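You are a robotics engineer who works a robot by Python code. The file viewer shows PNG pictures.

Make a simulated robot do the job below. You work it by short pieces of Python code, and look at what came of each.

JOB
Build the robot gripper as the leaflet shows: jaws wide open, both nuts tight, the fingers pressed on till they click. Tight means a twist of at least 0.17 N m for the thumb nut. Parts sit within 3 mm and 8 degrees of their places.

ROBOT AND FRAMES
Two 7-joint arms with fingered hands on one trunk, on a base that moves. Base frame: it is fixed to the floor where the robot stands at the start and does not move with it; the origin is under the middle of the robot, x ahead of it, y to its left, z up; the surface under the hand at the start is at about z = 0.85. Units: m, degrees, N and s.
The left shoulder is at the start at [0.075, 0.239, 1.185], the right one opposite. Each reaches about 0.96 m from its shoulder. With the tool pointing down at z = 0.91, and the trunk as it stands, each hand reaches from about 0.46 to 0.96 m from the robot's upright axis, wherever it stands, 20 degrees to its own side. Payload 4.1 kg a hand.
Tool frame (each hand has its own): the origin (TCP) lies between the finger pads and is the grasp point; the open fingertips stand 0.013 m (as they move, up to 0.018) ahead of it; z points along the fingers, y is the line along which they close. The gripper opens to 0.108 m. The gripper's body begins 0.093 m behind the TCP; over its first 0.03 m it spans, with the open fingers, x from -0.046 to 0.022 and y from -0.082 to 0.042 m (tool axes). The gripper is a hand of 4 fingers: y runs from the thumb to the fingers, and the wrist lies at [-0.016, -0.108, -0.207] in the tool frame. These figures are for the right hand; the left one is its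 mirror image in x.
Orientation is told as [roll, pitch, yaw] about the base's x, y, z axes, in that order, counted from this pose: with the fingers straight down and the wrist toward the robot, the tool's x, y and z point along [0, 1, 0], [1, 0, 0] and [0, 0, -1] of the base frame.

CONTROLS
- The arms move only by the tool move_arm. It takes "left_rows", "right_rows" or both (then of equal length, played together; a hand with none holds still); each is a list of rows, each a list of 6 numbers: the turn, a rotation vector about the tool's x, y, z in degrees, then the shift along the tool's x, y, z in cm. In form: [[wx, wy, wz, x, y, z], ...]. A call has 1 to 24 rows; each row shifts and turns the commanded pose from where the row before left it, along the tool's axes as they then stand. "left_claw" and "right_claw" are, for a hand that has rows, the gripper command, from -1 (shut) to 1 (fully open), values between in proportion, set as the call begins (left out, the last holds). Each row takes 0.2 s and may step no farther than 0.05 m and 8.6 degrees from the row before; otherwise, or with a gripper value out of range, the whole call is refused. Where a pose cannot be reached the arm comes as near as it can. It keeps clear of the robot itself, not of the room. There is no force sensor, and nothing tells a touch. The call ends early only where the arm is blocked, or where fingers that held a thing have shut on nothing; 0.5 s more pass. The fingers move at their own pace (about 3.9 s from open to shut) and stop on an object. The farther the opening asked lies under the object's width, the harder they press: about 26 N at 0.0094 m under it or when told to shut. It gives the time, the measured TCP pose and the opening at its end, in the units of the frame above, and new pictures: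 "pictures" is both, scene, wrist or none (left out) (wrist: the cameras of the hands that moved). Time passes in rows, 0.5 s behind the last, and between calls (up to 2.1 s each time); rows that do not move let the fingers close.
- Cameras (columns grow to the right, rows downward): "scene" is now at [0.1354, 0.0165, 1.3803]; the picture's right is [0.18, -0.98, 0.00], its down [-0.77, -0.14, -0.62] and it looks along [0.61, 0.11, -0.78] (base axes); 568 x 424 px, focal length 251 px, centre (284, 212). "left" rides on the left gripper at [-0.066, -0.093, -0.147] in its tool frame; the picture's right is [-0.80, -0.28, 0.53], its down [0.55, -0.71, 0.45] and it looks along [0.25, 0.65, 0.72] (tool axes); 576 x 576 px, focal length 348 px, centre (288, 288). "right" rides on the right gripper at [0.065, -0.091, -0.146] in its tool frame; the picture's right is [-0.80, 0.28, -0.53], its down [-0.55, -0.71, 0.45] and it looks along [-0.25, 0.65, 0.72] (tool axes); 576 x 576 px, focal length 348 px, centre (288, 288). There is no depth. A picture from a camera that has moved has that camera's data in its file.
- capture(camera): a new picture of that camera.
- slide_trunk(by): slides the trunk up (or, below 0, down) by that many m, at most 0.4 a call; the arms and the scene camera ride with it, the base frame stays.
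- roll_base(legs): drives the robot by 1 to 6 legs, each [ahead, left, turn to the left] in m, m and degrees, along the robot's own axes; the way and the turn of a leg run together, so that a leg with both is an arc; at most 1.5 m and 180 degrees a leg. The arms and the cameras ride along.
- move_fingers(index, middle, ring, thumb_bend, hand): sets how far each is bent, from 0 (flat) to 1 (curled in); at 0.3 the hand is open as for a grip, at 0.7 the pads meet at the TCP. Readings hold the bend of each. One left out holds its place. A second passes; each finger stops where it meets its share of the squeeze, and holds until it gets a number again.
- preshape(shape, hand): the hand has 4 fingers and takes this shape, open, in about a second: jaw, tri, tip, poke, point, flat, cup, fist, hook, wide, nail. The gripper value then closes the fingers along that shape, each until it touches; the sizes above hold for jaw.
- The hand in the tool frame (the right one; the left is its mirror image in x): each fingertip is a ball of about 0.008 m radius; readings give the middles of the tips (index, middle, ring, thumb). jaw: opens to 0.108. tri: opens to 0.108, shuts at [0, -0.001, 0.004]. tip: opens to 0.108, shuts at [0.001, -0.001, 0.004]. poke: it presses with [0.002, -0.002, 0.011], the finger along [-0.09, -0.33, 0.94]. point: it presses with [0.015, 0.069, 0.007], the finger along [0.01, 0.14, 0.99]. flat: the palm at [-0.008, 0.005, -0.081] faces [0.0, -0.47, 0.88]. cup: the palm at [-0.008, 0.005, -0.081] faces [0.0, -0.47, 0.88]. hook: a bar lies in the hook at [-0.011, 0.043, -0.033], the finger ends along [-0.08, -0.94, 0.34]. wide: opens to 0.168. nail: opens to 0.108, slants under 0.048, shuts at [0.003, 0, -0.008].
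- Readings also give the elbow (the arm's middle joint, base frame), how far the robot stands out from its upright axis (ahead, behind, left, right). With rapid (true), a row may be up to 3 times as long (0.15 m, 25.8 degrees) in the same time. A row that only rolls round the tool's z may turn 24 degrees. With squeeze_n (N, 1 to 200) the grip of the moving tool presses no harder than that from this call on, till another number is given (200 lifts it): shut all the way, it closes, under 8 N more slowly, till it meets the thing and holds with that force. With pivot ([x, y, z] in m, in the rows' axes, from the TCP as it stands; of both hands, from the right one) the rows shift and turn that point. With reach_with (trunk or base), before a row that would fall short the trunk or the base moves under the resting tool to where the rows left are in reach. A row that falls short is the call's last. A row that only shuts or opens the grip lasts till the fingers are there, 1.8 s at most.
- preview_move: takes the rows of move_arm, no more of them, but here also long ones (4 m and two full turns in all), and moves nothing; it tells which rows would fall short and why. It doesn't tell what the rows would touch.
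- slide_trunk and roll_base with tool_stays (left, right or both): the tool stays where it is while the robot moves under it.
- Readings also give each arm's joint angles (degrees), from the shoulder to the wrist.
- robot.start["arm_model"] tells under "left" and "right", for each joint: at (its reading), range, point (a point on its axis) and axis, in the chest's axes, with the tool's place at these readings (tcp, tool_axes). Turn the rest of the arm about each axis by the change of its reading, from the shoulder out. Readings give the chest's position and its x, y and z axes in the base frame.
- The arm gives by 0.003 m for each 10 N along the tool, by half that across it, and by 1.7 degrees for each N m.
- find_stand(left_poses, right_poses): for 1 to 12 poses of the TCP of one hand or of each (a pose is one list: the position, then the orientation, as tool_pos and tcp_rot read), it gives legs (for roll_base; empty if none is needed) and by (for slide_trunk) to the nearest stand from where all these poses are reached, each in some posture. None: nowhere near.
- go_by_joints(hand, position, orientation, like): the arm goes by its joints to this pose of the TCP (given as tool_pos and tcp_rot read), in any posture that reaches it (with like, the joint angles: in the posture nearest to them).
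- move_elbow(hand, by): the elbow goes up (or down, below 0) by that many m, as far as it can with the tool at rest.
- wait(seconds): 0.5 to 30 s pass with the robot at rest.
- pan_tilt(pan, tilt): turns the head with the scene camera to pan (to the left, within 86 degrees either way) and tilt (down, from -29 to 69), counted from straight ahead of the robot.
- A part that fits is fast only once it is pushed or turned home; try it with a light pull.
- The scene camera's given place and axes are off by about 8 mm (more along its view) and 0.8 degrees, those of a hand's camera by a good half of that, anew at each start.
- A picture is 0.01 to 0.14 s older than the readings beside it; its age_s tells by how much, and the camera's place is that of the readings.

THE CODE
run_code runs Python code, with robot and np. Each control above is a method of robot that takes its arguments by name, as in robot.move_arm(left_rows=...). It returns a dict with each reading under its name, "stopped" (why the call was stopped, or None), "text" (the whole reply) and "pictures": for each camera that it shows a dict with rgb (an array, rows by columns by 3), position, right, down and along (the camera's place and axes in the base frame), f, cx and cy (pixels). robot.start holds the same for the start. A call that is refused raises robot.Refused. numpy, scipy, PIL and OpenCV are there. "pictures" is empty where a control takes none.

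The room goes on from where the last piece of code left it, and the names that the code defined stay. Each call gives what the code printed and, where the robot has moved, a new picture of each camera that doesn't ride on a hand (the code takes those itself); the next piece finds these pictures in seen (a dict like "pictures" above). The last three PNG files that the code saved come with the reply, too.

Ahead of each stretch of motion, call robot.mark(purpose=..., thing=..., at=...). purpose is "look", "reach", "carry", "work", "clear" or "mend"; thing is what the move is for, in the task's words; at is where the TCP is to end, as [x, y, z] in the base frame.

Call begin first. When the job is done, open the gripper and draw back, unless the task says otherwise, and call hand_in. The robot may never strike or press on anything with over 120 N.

Request:
begin()

```text
The code runs in /workdir/runs/start0.
time_s: 0.0
left_tool_pos: [0.4948, 0.4593, 1.2023]
left_tcp_rot: [-0.1, 0.1, 0.0]
left_finger_gap: 0.1075
left_shape: jaw
left_bend: [0.3, 0.3, 0.3, 0.3]
left_fingertips: [[-0.0092, 0.0612, 0.0042], [0.0108, 0.062, 0.0037], [0.028, 0.0621, -0.0003], [0.0076, -0.0604, 0.0017]]
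left_joint angles: [12.2, 96.4, 21.7, 125.3, 91.1, -84.7, 40.9]
left_elbow: [0.1174, 0.6148, 1.244]
right_tool_pos: [0.5538, -0.1014, 1.1612]
right_tcp_rot: [-0.1, 0.2, 0.0]
right_finger_gap: 0.1076
right_shape: jaw
right_bend: [0.3, 0.3, 0.3, 0.3]
right_fingertips: [[0.0084, 0.0608, 0.0037], [-0.0112, 0.0614, 0.0035], [-0.028, 0.0626, 0.0001], [-0.0069, -0.0612, 0.0019]]
right_joint angles: [89.8, 56.4, -51.0, 111.8, -106.7, 98.8, -109.6]
right_elbow: [0.403, -0.4431, 1.289]
trunk travel left (down, up): [-0.691, 0.249]
robot x, y, heading: [-0.0016, 0.0006, 0.2]
stands out: [0.634, 0.289, 0.692, 0.513]
chest position: [0.0035, 0.0016, 1.1841]
chest axes: [[1.0, 0.0, -0.0033], [0.0, 1.0, -0.0012], [0.0033, 0.0012, 1.0]]
head pan, tilt: [10.4, 51.4]
at 0 s; pictures: scene
```

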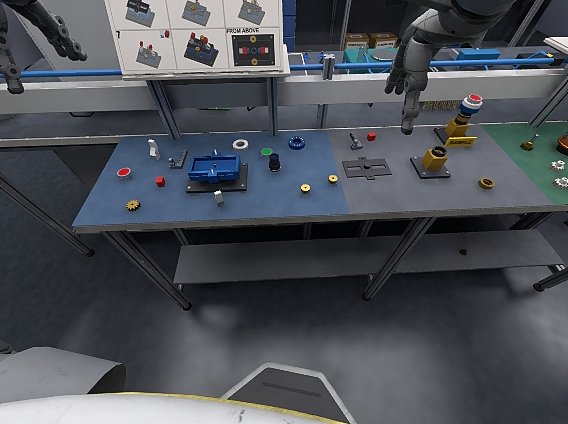

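```python
import numpy as np, cv2, os
from PIL import Image
print(os.getcwd())
print({k:(v if k not in('pictures','arm_model','text') else '...') for k,v in robot.start.items()})
print(robot.start['arm_model'])
def save(p,name,scale=2,crop=None):
    im=p['rgb'] if isinstance(p,dict) else p
    if crop is not None:
        x0,y0,x1,y1=crop; im=im[y0:y1,x0:x1]
    im=cv2.resize(im,None,fx=scale,fy=scale,interpolation=cv2.INTER_CUBIC)
    Image.fromarray(im).save(name)
s=robot.capture(camera='scene')
print(s['text'])
ps=s['pictures']['scene']
print({k:v for k,v in ps.items() if k!='rgb'})
save(ps,'a.png',4,(80,110,400,240))
pl=robot.capture(camera='left')['pictures']['left']
pr=robot.capture(camera='right')['pictures']['right']
save(pl,'l.png',1.5);save(pr,'r.png',1.5)
```

```text
/workdir/runs/start0
{'stopped': None, 'text': '...', 'time_s': 0.0, 'left_tool_pos': [0.4948, 0.4593, 1.2023], 'left_tcp_rot': [-0.1, 0.1, 0.0], 'left_finger_gap': 0.1075, 'left_shape': 'jaw', 'left_bend': [0.3, 0.3, 0.3, 0.3], 'left_fingertips': [[-0.0092, 0.0612, 0.0042], [0.0108, 0.062, 0.0037], [0.028, 0.0621, -0.0003], [0.0076, -0.0604, 0.0017]], 'left_joint angles': [12.2, 96.4, 21.7, 125.3, 91.1, -84.7, 40.9], 'left_elbow': [0.1174, 0.6148, 1.244], 'right_tool_pos': [0.5538, -0.1014, 1.1612], 'right_tcp_rot': [-0.1, 0.2, 0.0], 'right_finger_gap': 0.1076, 'right_shape': 'jaw', 'right_bend': [0.3, 0.3, 0.3, 0.3], 'right_fingertips': [[0.0084, 0.0608, 0.0037], [-0.0112, 0.0614, 0.0035], [-0.028, 0.0626, 0.0001], [-0.0069, -0.0612, 0.0019]], 'right_joint angles': [89.8, 56.4, -51.0, 111.8, -106.7, 98.8, -109.6], 'right_elbow': [0.403, -0.4431, 1.289], 'trunk travel left (down, up)': [-0.691, 0.249], 'robot x, y, heading': [-0.0016, 0.0006, 0.2], 'stands out': [0.634, 0.289, 0.692, 0.513], 'chest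 position': [0.0035, 0.0016, 1.1841], 'chest axes': [[1.0, 0.0, -0.0033], [0.0, 1.0, -0.0012], [0.0033, 0.0012, 1.0]], 'head pan, tilt': [10.4, 51.4], 'pictures': '...', 'arm_model': '...'}
{'left': {'at': [12.23, 96.43, 21.72, 125.28, 91.05, -84.71, 40.95], 'range': [[-66.0, 170.0], [-23.0, 147.0], [-147.0, 147.0], [2.0, 144.0], [-164.0, 164.0], [-115.0, 115.0], [-172.0, 172.0]], 'point': [[0.0661, 0.1642, 0.0007], [0.0707, 0.2377, 0.0013], [0.0752, 0.3517, 0.0148], [0.1118, 0.6145, 0.0636], [0.197, 0.5693, 0.1169], [0.3779, 0.472, 0.2286], [0.4112, 0.472, 0.1849]], 'axis': [[0.001, -0.955, -0.2967], [0.9766, -0.0629, 0.2056], [-0.0392, -0.9923, -0.1173], [0.5577, 0.0757, -0.8266], [-0.6542, 0.6529, -0.3817], [-0.5209, -0.7549, -0.3984], [-0.6063, -0.0014, 0.7953]], 'slides': [False, False, False, False, False, False, False], 'tcp': [0.4873, 0.4561, 0.0222], 'tool_axes': [[-0.0003, 1.0, 0.0015], [1.0, 0.0003, 0.0056], [0.0056, 0.0015, -1.0]]}, 'right': {'at': [89.83, 56.43, -51.05, 111.75, -106.67, 98.83, -109.62], 'range': [[-66.0, 170.0], [-23.0, 147.0], [-147.0, 147.0], [2.0, 144.0], [-164.0, 164.0], [-115.0, 115.0], [-172.0, 172.0]], 'point': [[0.0661, -0.1671, 0.0003], [0.0878, -0.2343, 0.021], [0.1766, -0.3038, 0.0425], [0.3996, -0.4421, 0.1058], [0.446, -0.3526, 0.1505], [0.4355, -0.1218, 0.1861], [0.4688, -0.1218, 0.1424]], 'axis': [[-0.001, -0.9557, 0.2944], [0.0002, -0.2944, -0.9557], [0.7738, -0.6053, 0.1866], [-0.3983, -0.236, 0.8864], [0.1706, 0.9304, 0.3244], [-0.7491, 0.3364, -0.5708], [0.6064, 0.0011, -0.7952]], 'slides': [False, False, False, False, False, False, False], 'tcp': [0.5449, -0.1054, -0.0202], 'tool_axes': [[-0.0001, 1.0, 0.0012], [1.0, 0.0001, 0.0057], [0.0057, 0.0012, -1.0]]}}
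taken
{'position': array([0.1354, 0.0165, 1.3803]), 'right': array([ 1.807e-01, -9.835e-01,  6.000e-04]), 'down': array([-0.7711, -0.1421, -0.6207]), 'along': array([ 0.6105,  0.1117, -0.7841]), 'f': 250.7, 'cx': 284.0, 'cy': 212.0, 'age_s': 0.108}
at 0 s; pictures: a.png, l.png, r.png
```

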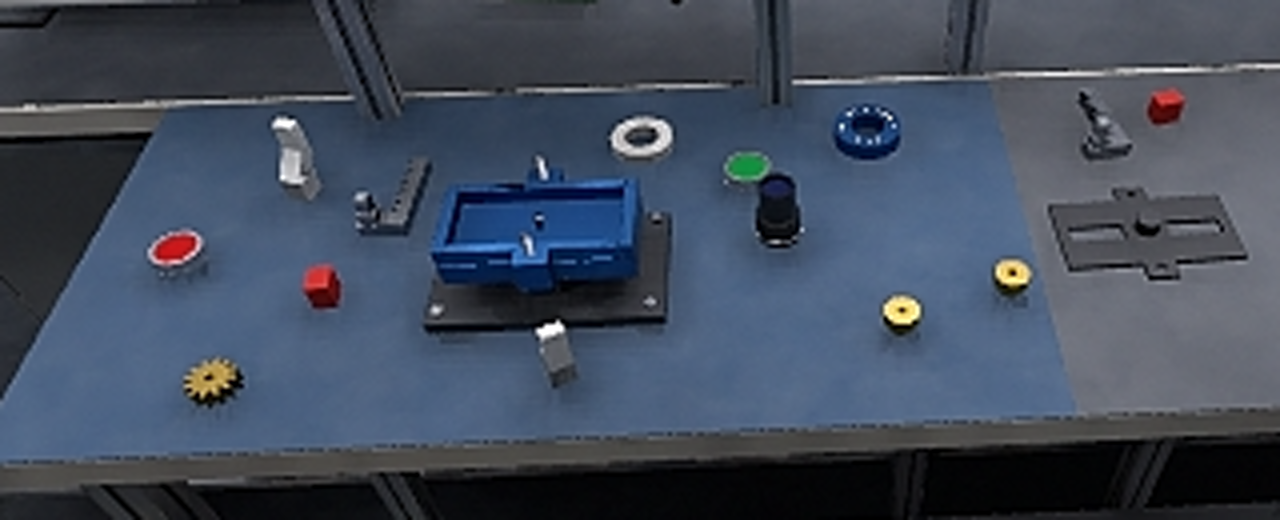

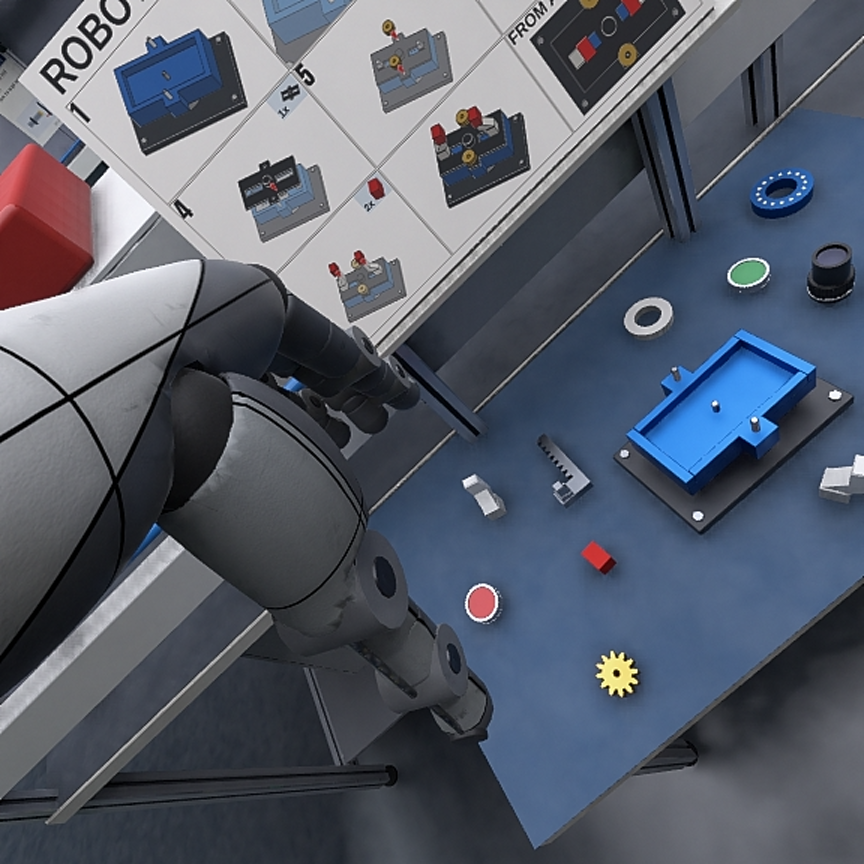

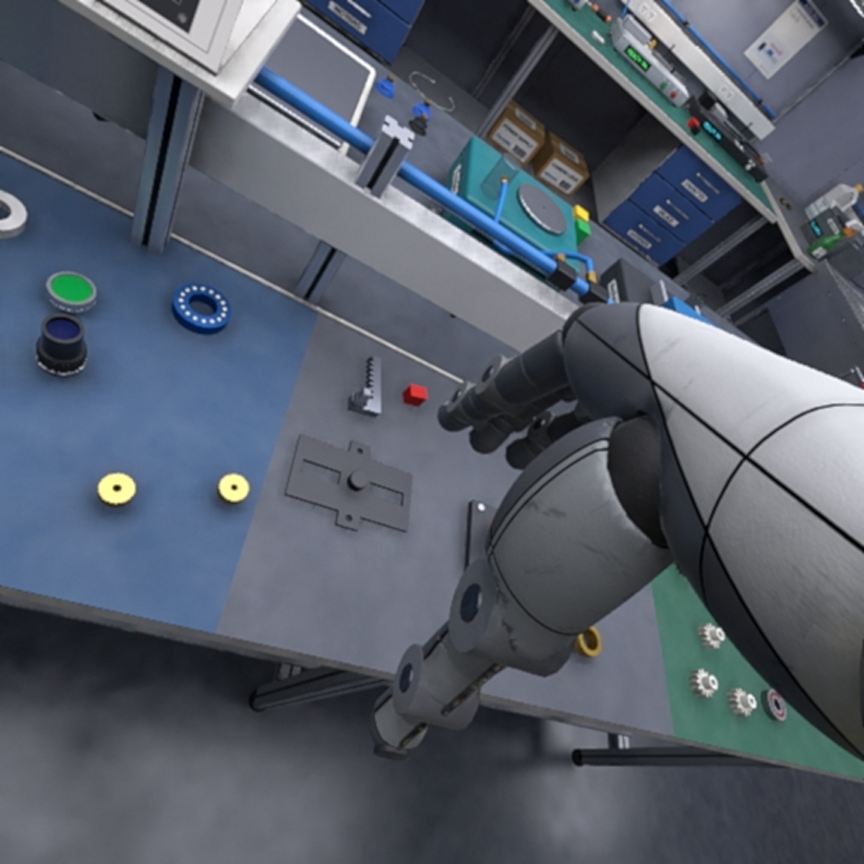

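```python
P0={'scene':ps,'left':pl,'right':pr}
robot.mark(purpose='look',thing='leaflet',at=[0.4948, 0.4593, 1.2023])
r=robot.pan_tilt(pan=25,tilt=22)
print(r['text'])
p=r['pictures']['scene']; PL=p
print({k:v for k,v in p.items() if k!='rgb'})
save(p,'a.png',2)
```

```text
time_s: 1.3
left_tool_pos: [0.4947, 0.459, 1.2022]
left_tcp_rot: [-0.1, 0.1, 0.0]
left_finger_gap: 0.1075
left_shape: jaw
left_bend: [0.3, 0.3, 0.3, 0.3]
left_fingertips: [[-0.0092, 0.0612, 0.0042], [0.0108, 0.062, 0.0037], [0.028, 0.0621, -0.0003], [0.0076, -0.0604, 0.0017]]
left_joint angles: [12.3, 96.5, 21.7, 125.3, 91.1, -84.7, 41.0]
left_elbow: [0.1174, 0.6148, 1.244]
right_tool_pos: [0.5543, -0.1014, 1.1614]
right_tcp_rot: [-0.1, 0.2, 0.0]
right_finger_gap: 0.1076
right_shape: jaw
right_bend: [0.3, 0.3, 0.3, 0.3]
right_fingertips: [[0.0084, 0.0608, 0.0037], [-0.0112, 0.0614, 0.0035], [-0.028, 0.0626, 0.0001], [-0.0069, -0.0612, 0.0019]]
right_joint angles: [89.9, 56.4, -51.1, 111.6, -106.6, 98.9, -109.7]
right_elbow: [0.4048, -0.4409, 1.2895]
trunk travel left (down, up): [-0.691, 0.249]
robot x, y, heading: [-0.0016, 0.0006, 0.2]
stands out: [0.635, 0.289, 0.692, 0.513]
chest position: [0.0035, 0.0016, 1.1841]
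chest axes: [[1.0, 0.0, -0.0033], [0.0, 1.0, -0.0012], [0.0033, 0.0012, 1.0]]
head pan, tilt: [24.9, 22.0]
{'position': array([0.1477, 0.0449, 1.4288]), 'right': array([ 4.211e-01, -9.070e-01, -3.000e-04]), 'down': array([-0.3431, -0.159 , -0.9258]), 'along': array([ 0.8396,  0.3899, -0.3781]), 'f': 250.7, 'cx': 284.0, 'cy': 212.0, 'age_s': 0.12}
at 1 s; pictures: scene, a.png
```

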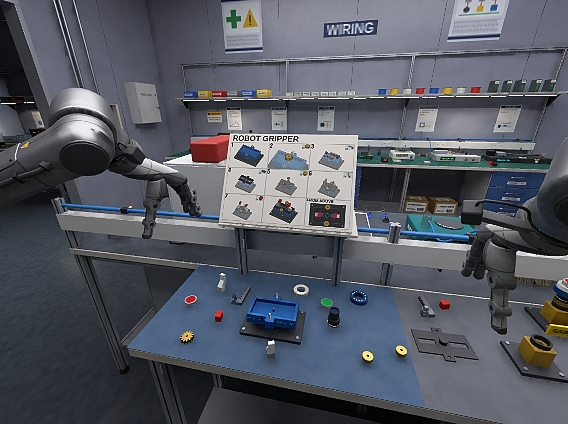

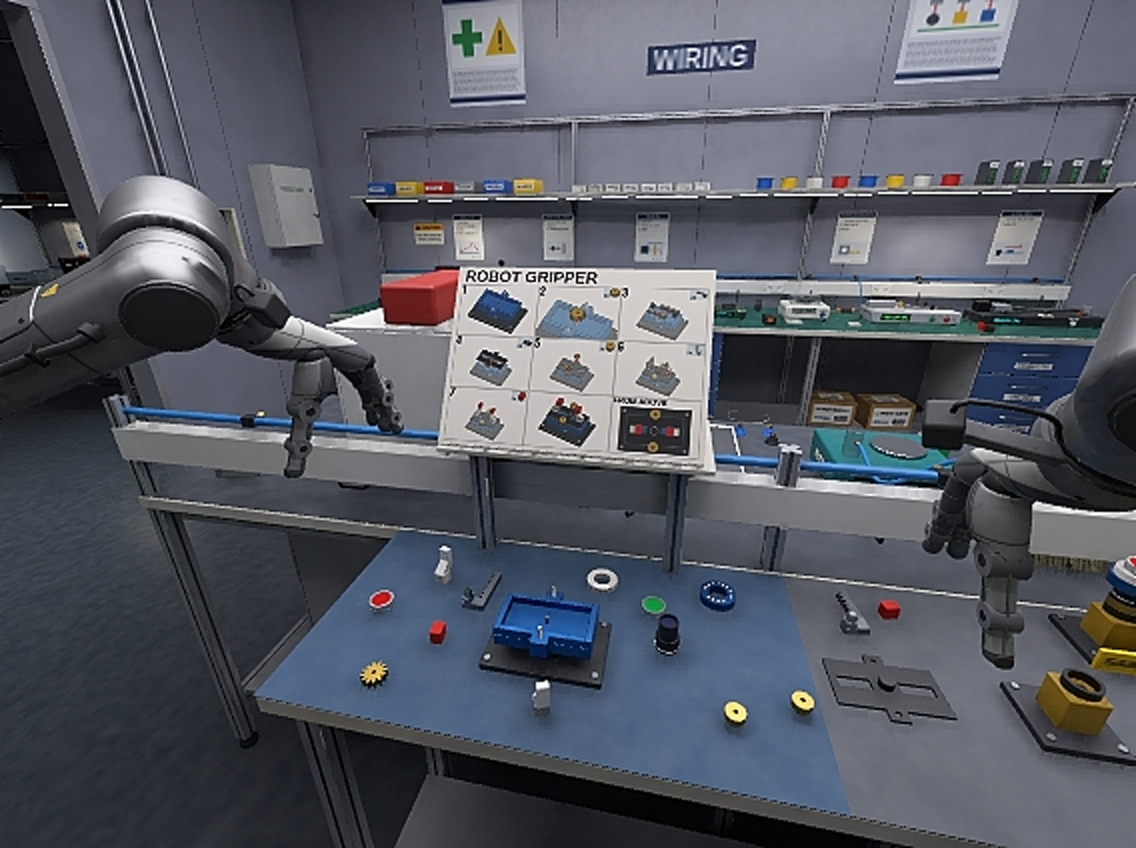

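```python
def cap(cam,n=6):
    ims=[];
    for i in range(n):
        p=robot.capture(camera=cam)['pictures'][cam]; ims.append(p['rgb'].astype(np.float32))
    p=dict(p); p['rgb']=np.clip(np.mean(ims,0)+0.5,0,255).astype(np.uint8)
    return p
def ray(p,u,v):
    d=np.array(p['along'])+(u-p['cx'])/p['f']*np.array(p['right'])+(v-p['cy'])/p['f']*np.array(p['down'])
    return np.array(p['position']),d/np.linalg.norm(d)
def onz(p,u,v,z):
    o,d=ray(p,u,v); return o+d*(z-o[2])/d[2]
def proj(p,X):
    X=np.asarray(X,float)-np.array(p['position'])
    z=X@np.array(p['along'])
    return np.stack([p['cx']+p['f']*(X@np.array(p['right']))/z,p['cy']+p['f']*(X@np.array(p['down']))/z],-1)
def tri(obs):
    A=np.zeros((3,3));b=np.zeros(3)
    for p,u,v in obs:
        o,d=ray(p,u,v);M=np.eye(3)-np.outer(d,d);A+=M;b+=M@o
    X=np.linalg.solve(A,b)
    return X,[np.round(proj(p,X)-[u,v],1) for p,u,v in obs]
PL=cap('scene',10); L0=cap('left',10); R0=cap('right',10)
save(PL,'a.png',8,(210,125,370,245))
save(L0,'l.png',3,(0,0,480,260))
print({k:v for k,v in L0.items() if k!='rgb'})
print({k:v for k,v in R0.items() if k!='rgb'})
```

```text
{'position': array([0.4026, 0.3923, 1.3492]), 'right': array([-0.2831, -0.799 , -0.5306]), 'down': array([-0.7068,  0.5477, -0.4477]), 'along': array([ 0.6483,  0.2483, -0.7198]), 'f': 348.1, 'cx': 288.0, 'cy': 288.0, 'age_s': 0.108}
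{'position': array([ 0.4621, -0.0377,  1.3082]), 'right': array([ 0.2846, -0.7961,  0.534 ]), 'down': array([-0.706 , -0.551 , -0.4451]), 'along': array([ 0.6486, -0.2503, -0.7189]), 'f': 348.1, 'cx': 288.0, 'cy': 288.0, 'age_s': 0.111}
at 1 s; pictures: a.png, l.png
```

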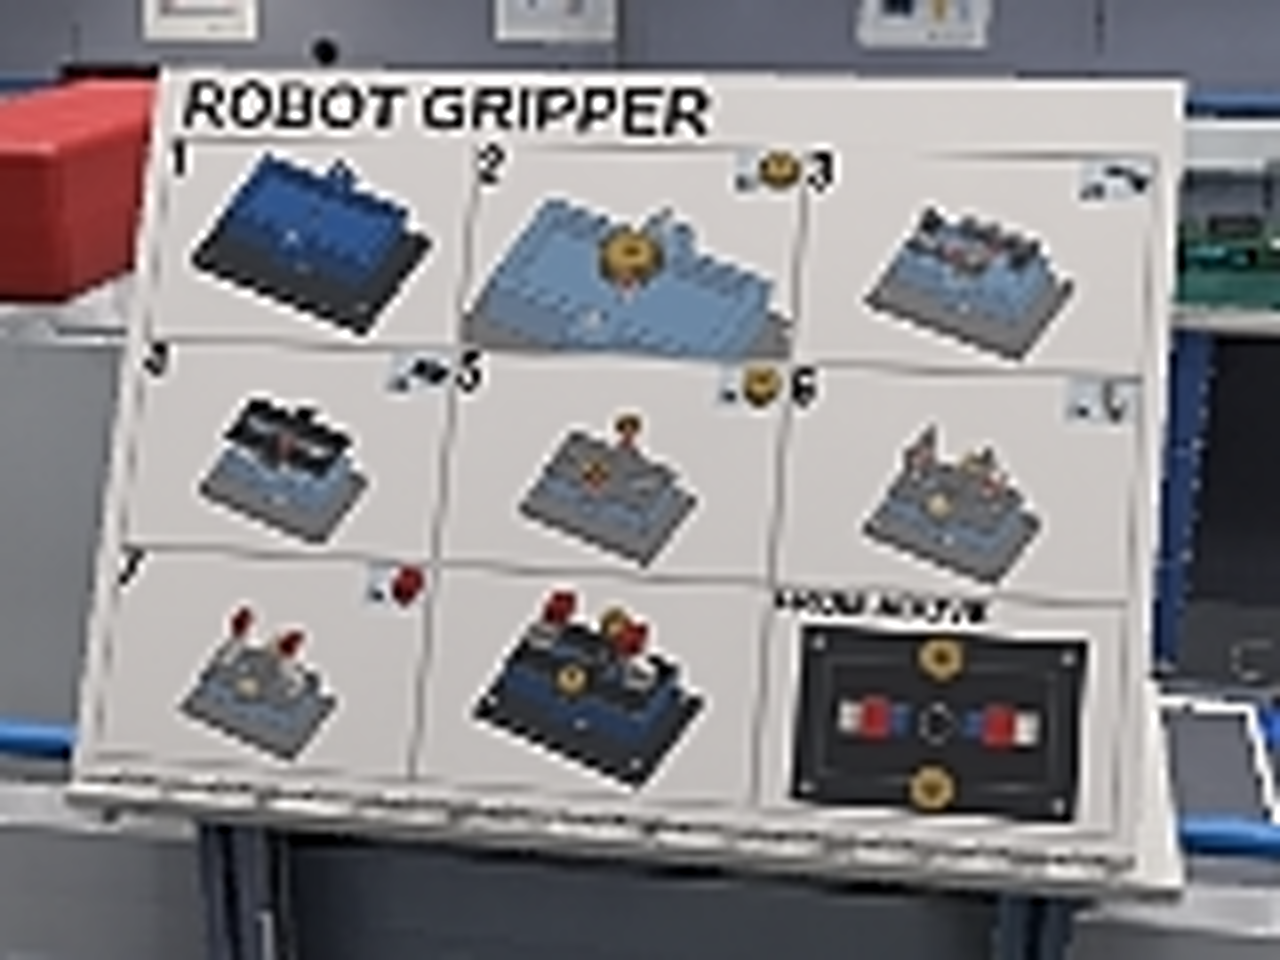

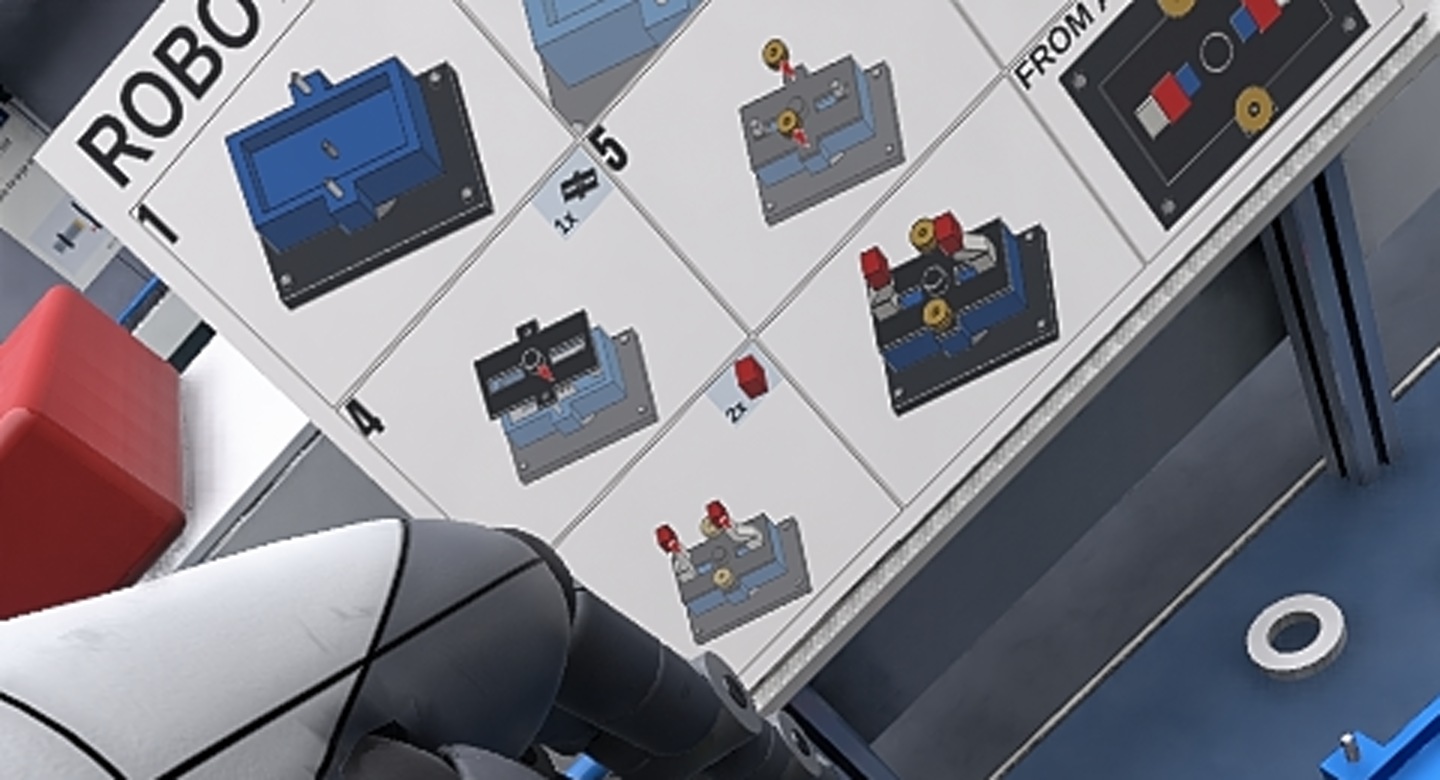

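```python
def grid(p,name,crop,scale,step=10):
    x0,y0,x1,y1=crop
    im=p['rgb'][y0:y1,x0:x1]
    im=cv2.resize(im,None,fx=scale,fy=scale,interpolation=cv2.INTER_CUBIC).copy()
    for x in range((x0//step+1)*step,x1,step):
        X=int((x-x0)*scale); cv2.line(im,(X,0),(X,8),(255,255,0),1); cv2.putText(im,str(x),(X-12,20),0,0.4,(255,255,0),1)
    for y in range((y0//step+1)*step,y1,step):
        Y=int((y-y0)*scale); cv2.line(im,(0,Y),(8,Y),(255,255,0),1); cv2.putText(im,str(y),(10,Y+4),0,0.4,(255,255,0),1)
    Image.fromarray(im).save(name)
grid(L0,'a.png',(296,200,576,480),4)
grid(R0,'b.png',(0,170,320,370),4)
grid(PL,'c.png',(170,260,490,380),4)
```

```text
at 1 s; pictures: a.png, b.png, c.png
```

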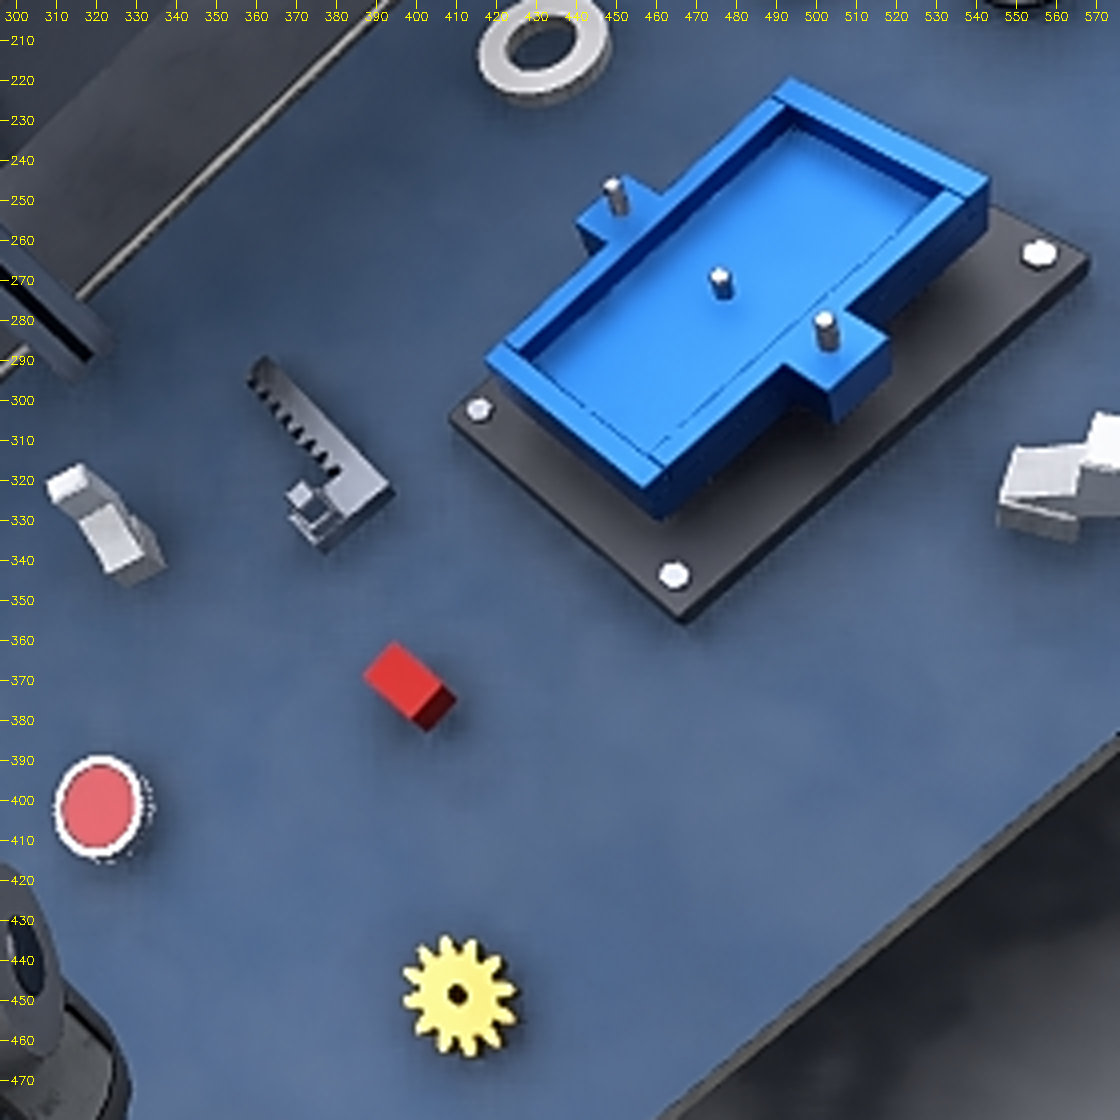

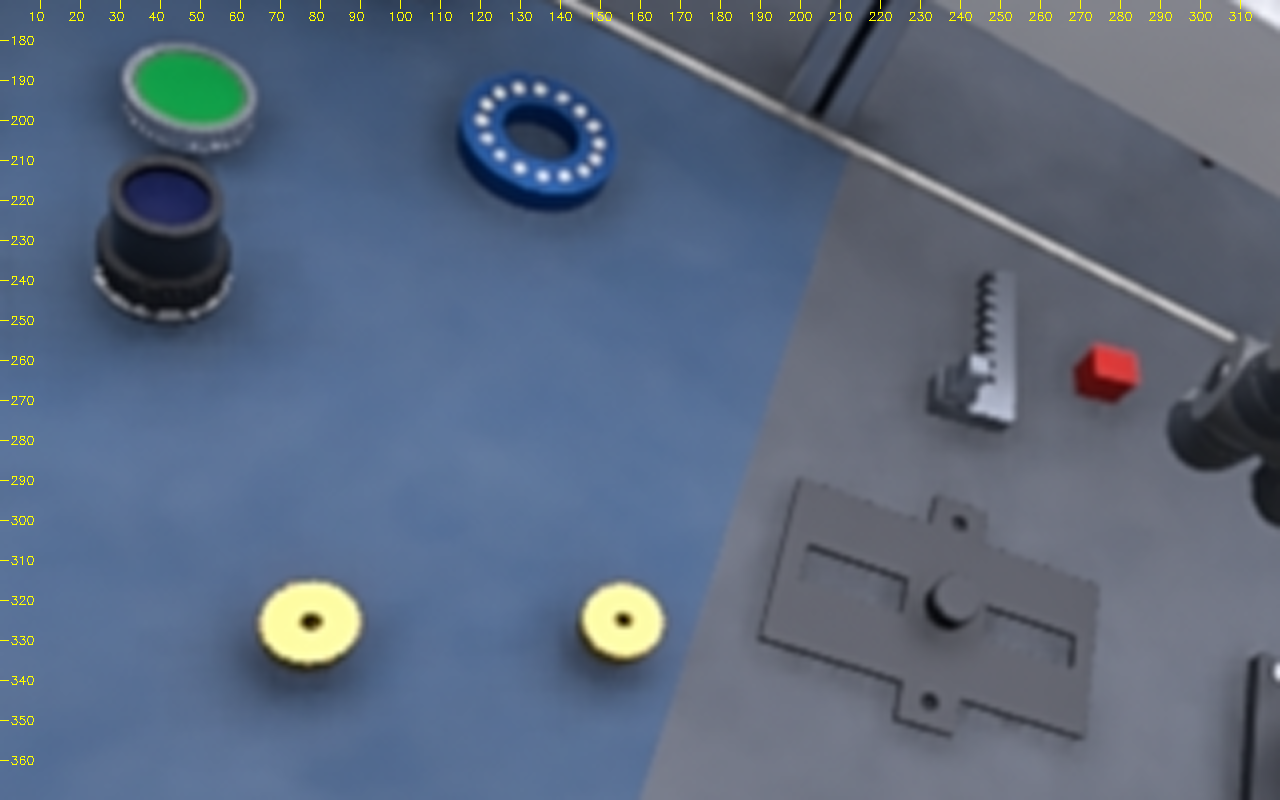

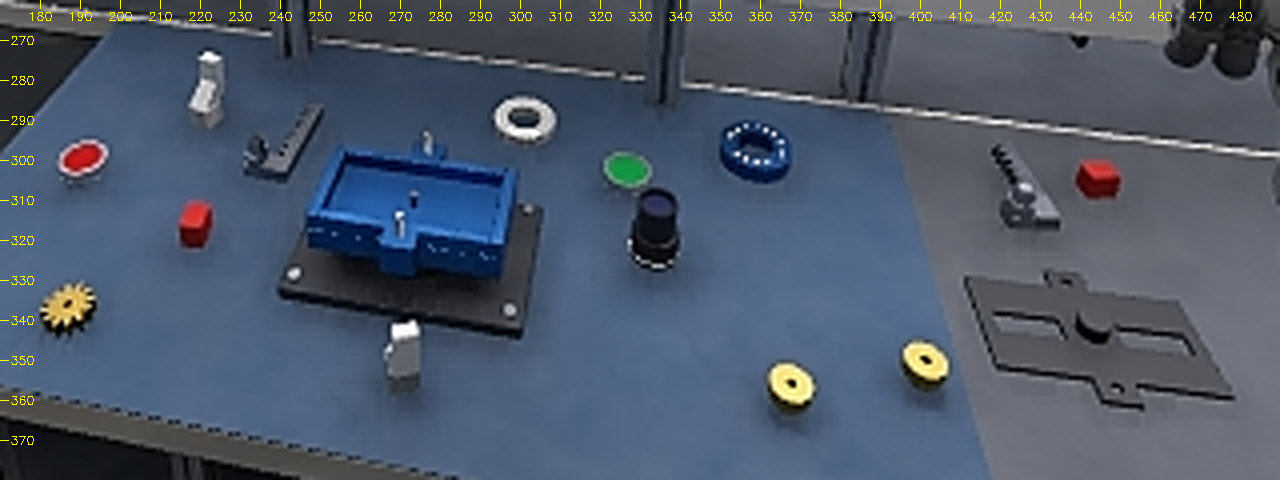

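```python
np.set_printoptions(precision=4,suppress=True,linewidth=150)
def A_(x,y):return (L0,296+x/4,200+y/4)
def B_(x,y):return (R0,0+x/4,170+y/4)
def C_(x,y):return (PL,170+x/4,260+y/4)
for n,o in dict(gear=[A_(458,994),C_(67,304)],pin=[A_(720,276),C_(414,192)],studN=[A_(824,321),C_(400,215)],studF=[A_(612,186),C_(427,134)],
  boltNL=[A_(674,575),C_(294,273)],boltNR=[A_(1039,253),C_(510,310)],red=[A_(98,806),C_(83,157)],fingL=[A_(67,483),C_(209,58)],
  nut1=[B_(311,622),C_(791,384)],nut2=[B_(624,620),C_(926,360)],knob=[B_(957,596),C_(1096,322)],holeN=[B_(930,702),C_(1118,391)],holeF=[B_(960,522),C_(1066,281)],
  padR=[B_(1112,360),C_(1100,168)],green=[B_(190,87),C_(627,170)],green2=[B_(190,87),(L0,749/1.5,272/1.5)],ring=[B_(540,133),(L0,781/1.5,188/1.5)],
  ).items():
    print(n,*tri(o))
def D_(x,y):return (PL,210+x/8,125+y/8)
def E_(x,y):return (L0,x/3,y/3)
for n,o in dict(a=[D_(457,347),E_(590,145)],b=[D_(437,562),E_(753,336)],c=[D_(775,585),E_(1008,72)],d=[D_(757,805),E_(1145,265)],e=[D_(412,778),E_(903,506)]).items(): print(n,*tri(o))
def ortho(p,z,xr,yr,res=0.0005,name=None,step=0.05,ret=False):
    # top-down: up = +x, left = +y
    xs=np.arange(xr[1],xr[0],-res); ys=np.arange(yr[1],yr[0],-res)
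    X,Y=np.meshgrid(xs,ys,indexing='ij')
    uv=proj(p,np.stack([X,Y,np.full_like(X,z)],-1)).astype(np.float32)-0.5
    im=cv2.remap(p['rgb'],uv[...,0],uv[...,1],cv2.INTER_CUBIC)
    if ret: return im
    for x in np.arange(np.ceil(xr[0]/step)*step,xr[1],step):
        r=int(round((xr[1]-x)/res)); cv2.line(im,(0,r),(10,r),(255,255,0),1); cv2.putText(im,'%.3f'%x,(12,r+4),0,0.4,(255,255,0),1)
    for y in np.arange(np.ceil(yr[0]/step)*step,yr[1],step):
        c=int(round((yr[1]-y)/res)); cv2.line(im,(c,0),(c,10),(255,255,0),1); cv2.putText(im,'%.3f'%y,(c-18,22),0,0.4,(255,255,0),1)
    if name: Image.fromarray(im).save(name)
    return im
ortho(L0,0.85,(0.4,0.85),(0.05,0.6),name='a.png')
ortho(R0,0.85,(0.4,0.85),(-0.3,0.25),name='b.png');
```

```text
gear [0.4955 0.4913 0.8625] [array([-0.3,  4.7]), array([ 2.1, -0.9])]
pin [0.6338 0.3004 0.9176] [array([0.4, 2.7]), array([ 0.9, -0.9])]
studN [0.5964 0.2915 0.9331] [array([0.4, 2.6]), array([ 0.9, -0.8])]
studF [0.6719 0.3093 0.9356] [array([0.5, 2.5]), array([ 0.7, -0.9])]
boltNL [0.5753 0.3633 0.871 ] [array([0.3, 3.3]), array([ 1.3, -1. ])]
boltNR [0.6093 0.2174 0.8708] [array([0.4, 2.6]), array([ 0.8, -0.9])]
red [0.603  0.5796 0.8694] [array([-0.3,  3.7]), array([ 1.7, -0.8])]
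fingL [0.6988 0.5248 0.9192] [array([0.3, 3.6]), array([ 1.3, -1.1])]
nut1 [0.6256 0.0368 0.87  ] [array([-3.2, -4.1]), array([2.1, 1.9])]
nut2 [ 0.6693 -0.0358  0.8807] [array([-2.8, -3.1]), array([2.2, 1.4])]
knob [ 0.7365 -0.129   0.89  ] [array([-1.6, -1.3]), array([1.4, 0.6])]
holeN [ 0.7031 -0.1406  0.8743] [array([-1.8, -1.3]), array([1.6, 0.6])]
holeF [ 0.766  -0.1165  0.8886] [array([-2.2, -2. ]), array([2. , 0.8])]
padR [ 0.8414 -0.134   0.9288] [array([-1.5, -1.4]), array([1.4, 0.5])]
green [0.7687 0.1801 0.86  ] [array([-2.4, -5.9]), array([1.4, 2.3])]
green2 [0.77   0.1745 0.8599] [array([ 2.4, -3.8]), array([2.6, 2.9])]
ring [0.84   0.0881 0.8597] [array([ 2.3, -3.8]), array([2.8, 3.3])]
a [0.8319 0.4211 1.2554] [array([-0. ,  0.9]), array([-2.1, -2.6])]
b [0.7988 0.4139 1.1814] [array([ 0. , -0.2]), array([0.3, 0.5])]
c [0.8361 0.2874 1.1778] [array([-0.,  0.]), array([-0.1, -0.1])]
d [0.7993 0.2783 1.1029] [array([ 0.1, -0.1]), array([0.1, 0.4])]
e [0.7607 0.4053 1.1078] [array([ 0.3, -0.7]), array([0.9, 2. ])]
at 1 s; pictures: a.png, b.png
```

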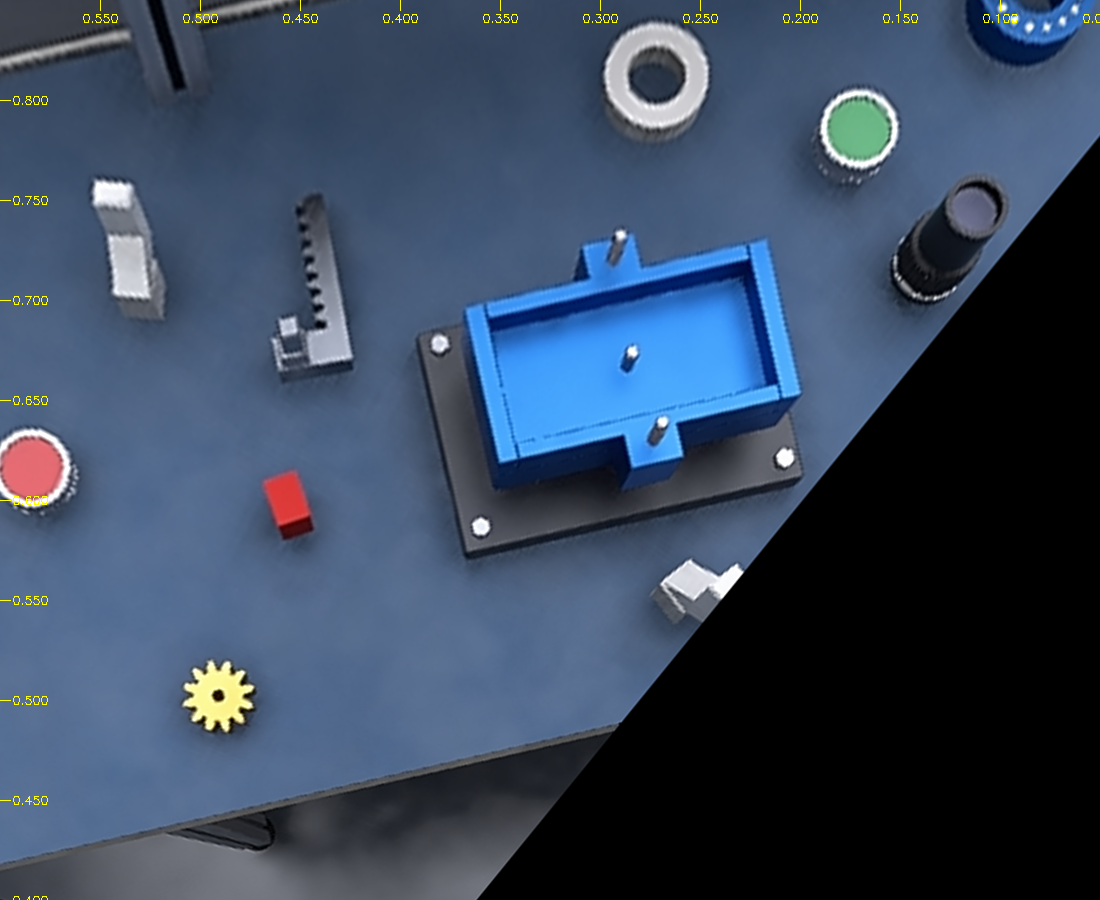

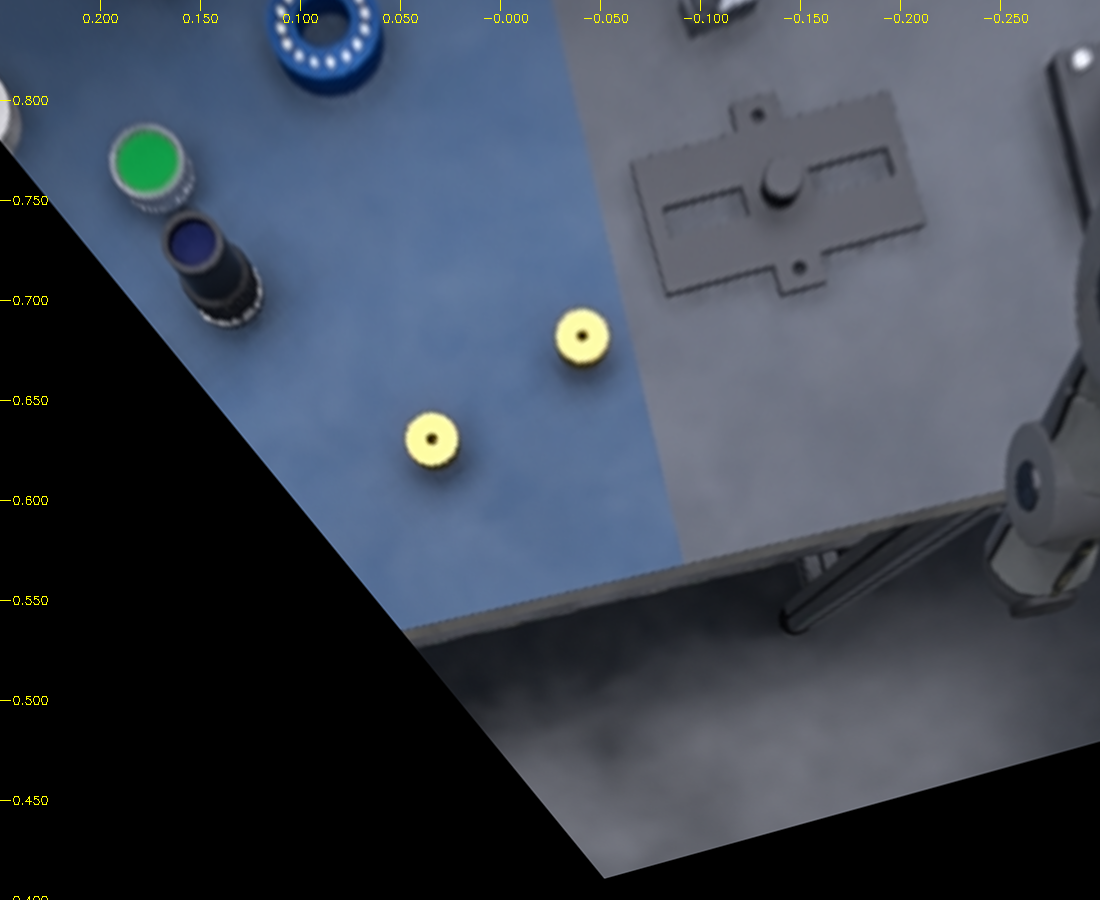

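```python
from scipy.spatial.transform import Rotation as Rot, Slerp
from scipy.optimize import least_squares
RB=np.array([[0,1,0],[1,0,0],[0,0,-1.]])
def rpy2R(rpy): return Rot.from_euler('xyz',rpy,degrees=True).as_matrix()@RB
def R2rpy(R): return Rot.from_matrix(R@RB.T).as_euler('xyz',degrees=True)
last=r
def meas(h,rr=None):
    rr=rr or last
    return np.array(rr[h+'_tool_pos'],float),rpy2R(rr[h+'_tcp_rot'])
cmd={h:meas(h) for h in('left','right')}
MNT={}
for h,p in(('left',L0),('right',R0)):
    t,R=meas(h)
    MNT[h]=(R.T@(p['position']-t), R.T@np.stack([p['right'],p['down'],p['along']],1))
    print(MNT[h])
def simcam(h,t,R):
    c,M=MNT[h];W=R@M
    return dict(position=t+R@c,right=W[:,0],down=W[:,1],along=W[:,2],f=348.1,cx=288,cy=288)
def rows_from(poses,start):
    t0,R0_=start; rows=[]
    for t,R in poses:
        w=Rot.from_matrix(R0_.T@R).as_rotvec(degrees=True); d=R0_.T@(t-t0)*100
        rows.append([float(x) for x in np.r_[w,d]]); t0,R0_=t,R
    return rows
b=np.array([0.7988,0.4139,1.1814]);ex=np.array([0.037,-0.127,0]);ey=np.array([0.036,0.009,0.074])
pts={'TL':b-ex+2*ey,'TR':b+2*ex+2*ey,'BR':b+2*ex-ey,'BL':b-ex-ey,'p3':b+1.5*ex+1.5*ey,'p6':b+1.5*ex+.5*ey,'p8':b+.5*ex-.5*ey,'p9':b+1.5*ex-.5*ey}
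for t,rpy in [((0.6,0.38,1.2),(0,-25,-15)),((0.64,0.36,1.2),(0,-25,-15)),((0.66,0.34,1.2),(0,-25,-15)),((0.66,0.34,1.22),(0,-20,-15)),((0.66,0.34,1.22),(0,-20,-25))]:
    c=simcam('left',np.array(t),rpy2R(rpy))
    print(t,rpy,c['position'],{k:proj(c,v).round().tolist() for k,v in pts.items()},np.linalg.norm(c['position']-pts['p6']))
rr=robot.preview_move(left_rows=rows_from([(np.array((0.66,0.34,1.22)),rpy2R((0,-20,-15)))],cmd['left']))
print(rr)
print(robot.capture(camera='left').keys())
```

```text
(array([-0.067 , -0.0924, -0.1467]), array([[-0.7981,  0.5485,  0.2496],
       [-0.2822, -0.706 ,  0.6496],
       [ 0.5325,  0.448 ,  0.7182]]))
(array([ 0.0634, -0.0927, -0.1466]), array([[-0.797 , -0.5502, -0.249 ],
       [ 0.2827, -0.7044,  0.6511],
       [-0.5336,  0.4485,  0.7171]]))
(0.6, 0.38, 1.2) (0, -25, -15) [0.4419 0.353  1.2939] {'TL': [20.0, 281.0], 'TR': [283.0, 67.0], 'BR': [427.0, 196.0], 'BL': [193.0, 458.0], 'p3': [271.0, 118.0], 'p6': [320.0, 162.0], 'p8': [298.0, 284.0], 'p9': [370.0, 208.0]} 0.4545211653560942
(0.64, 0.36, 1.2) (0, -25, -15) [0.4819 0.333  1.2939] {'TL': [-18.0, 308.0], 'TR': [278.0, 69.0], 'BR': [435.0, 209.0], 'BL': [175.0, 508.0], 'p3': [265.0, 124.0], 'p6': [318.0, 172.0], 'p8': [293.0, 308.0], 'p9': [373.0, 222.0]} 0.4112832727367573
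(0.66, 0.34, 1.2) (0, -25, -15) [0.5019 0.313  1.2939] {'TL': [-49.0, 331.0], 'TR': [268.0, 75.0], 'BR': [432.0, 222.0], 'BL': [154.0, 546.0], 'p3': [254.0, 133.0], 'p6': [310.0, 184.0], 'p8': [282.0, 329.0], 'p9': [367.0, 237.0]} 0.3874705017041982
(0.66, 0.34, 1.22) (0, -20, -15) [0.5104 0.3108 1.3263] {'TL': [-47.0, 346.0], 'TR': [264.0, 68.0], 'BR': [429.0, 220.0], 'BL': [174.0, 542.0], 'p3': [252.0, 131.0], 'p6': [309.0, 184.0], 'p8': [287.0, 331.0], 'p9': [367.0, 237.0]} 0.38665473761863806
(0.66, 0.34, 1.22) (0, -20, -25) [0.5076 0.3372 1.3263] {'TL': [-105.0, 398.0], 'TR': [226.0, 102.0], 'BR': [391.0, 234.0], 'BL': [165.0, 595.0], 'p3': [219.0, 159.0], 'p6': [278.0, 206.0], 'p8': [270.0, 349.0], 'p9': [337.0, 252.0]} 0.3957478992481837
{'stopped': None, 'text': 'every row is in reach\nleft fingertips at the last pose, as now bent (base frame): [[0.713, 0.315, 1.238], [0.719, 0.333, 1.239], [0.722, 0.351, 1.242], [0.606, 0.361, 1.198]]', 'every row is in reach': '', 'left fingertips at the last pose, as now bent (base frame)': [[0.713, 0.315, 1.238], [0.719, 0.333, 1.239], [0.722, 0.351, 1.242], [0.606, 0.361, 1.198]], 'pictures': {}}
dict_keys(['stopped', 'text', 'taken', 'pictures'])
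at 1 s; pictures: scene
```

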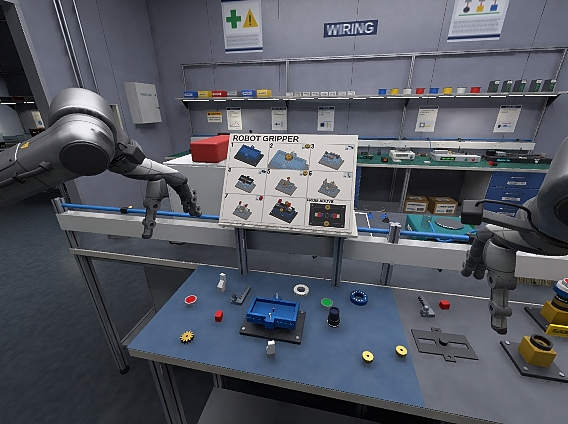

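```python
LOG=[]; PICS={}
def brief(r,hands=('left','right')):
    s='t=%.1f stopped=%s'%(r['time_s'],r['stopped'])
    for h in hands:
        s+='\n %s pos %s rot %s gap %.4f q %s err(mm) %s'%(h,r[h+'_tool_pos'],r[h+'_tcp_rot'],r[h+'_finger_gap'],r[h+'_joint angles'],np.round((np.array(r[h+'_tool_pos'])-cmd[h][0])*1000,1))
        s+='\n   tips %s elbow %s'%(r[h+'_fingertips'],r[h+'_elbow'])
    s+='\n chest %s'%r['chest position']
    print(s)
def asR(o): 
    o=np.asarray(o,float); return o if o.shape==(3,3) else rpy2R(o)
def path(start,wps,n=None,step=0.04,astep=7.5,ease=True,blend=0.0):
    # dense polyline through waypoints (corners optionally rounded), resampled with soft start/stop
    P=[(np.array(start[0],float),start[1])]+[(np.array(t,float),asR(o)) for t,o in wps]
    cost=[0]
    for a,b in zip(P[:-1],P[1:]):
        ang=np.degrees(Rot.from_matrix(a[1].T@b[1]).magnitude())
        cost.append(cost[-1]+max(np.linalg.norm(a[0]-b[0])/step,ang/astep,1e-4))
    cost=np.array(cost);T=cost[-1]
    sl=Slerp(cost,Rot.from_matrix([p[1] for p in P]));X=np.array([p[0] for p in P])
    if n is None: n=max(1,int(np.ceil(T+(1.0 if ease and T>1.5 else 0))))
    w=np.ones(n)
    if ease and n>=3: w[0]=w[-1]=0.5
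    s=np.minimum(np.cumsum(w)/w.sum()*T,T)
    f=lambda si:np.array([np.interp(si,cost,X[:,k]) for k in range(3)])
    out=[]
    for si in s:
        hw=min(blend,si,T-si)
        x=np.mean([f(si+d) for d in np.linspace(-hw,hw,9)],0) if hw>0 else f(si)
        out.append((x,sl(si).as_matrix()))
    return out
def play(h,poses,claw=None,show=True,**kw):
    global last
    for i in range(0,len(poses),24):
        seg=poses[i:i+24]
        a={h+'_rows':rows_from(seg,cmd[h])}
        if claw is not None: a[h+'_claw']=float(claw)
        r=robot.move_arm(**a,**kw); last=r; LOG.append(r)
        cmd[h]=seg[-1]
        if r['stopped']:
            print('STOPPED',r['text']); break
    if show: brief(r,(h,))
    return r
def go(h,wps,claw=None,n=None,step=0.04,astep=7.5,blend=0.0,show=True,ease=True,**kw):
    return play(h,path(cmd[h],wps,n,step,astep,ease,blend),claw,show,**kw)
def snap(h,key,n=4):
    p=cap(h,n); p['hand']=h; p['read']={k:v for k,v in last.items() if k not in('pictures','text')}
    if h in cmd: p['cmd']=cmd[h]
    PICS[key]=p; return p
for k,p,h in(('L0',L0,'left'),('R0',R0,'right'),('S1',PL,'scene'),('S0',ps,'scene')):
    p['hand']=h;p['read']={k:v for k,v in last.items() if k not in('pictures','text')};PICS[k]=p
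robot.mark(purpose='look',thing='leaflet',at=[0.68,0.33,1.22])
go('left',[((0.68,0.33,1.22),(0,-16,-8))])
p=snap('left','L1',8); save(p,'a.png',2)
```

```text
t=3.9 stopped=None
 left pos [0.6803, 0.3292, 1.2215] rot [0.2, -16.1, -7.8] gap 0.1077 q [60.3, 72.3, -26.7, 115.8, 63.0, -79.3, 44.1] err(mm) [ 0.3 -0.8  1.5]
   tips [[-0.0092, 0.0612, 0.0042], [0.0108, 0.062, 0.0037], [0.028, 0.0621, -0.0003], [0.0076, -0.0604, 0.0017]] elbow [0.3019, 0.5545, 1.2005]
 chest [0.0044, 0.0011, 1.1832]
at 4 s; pictures: scene, a.png
```

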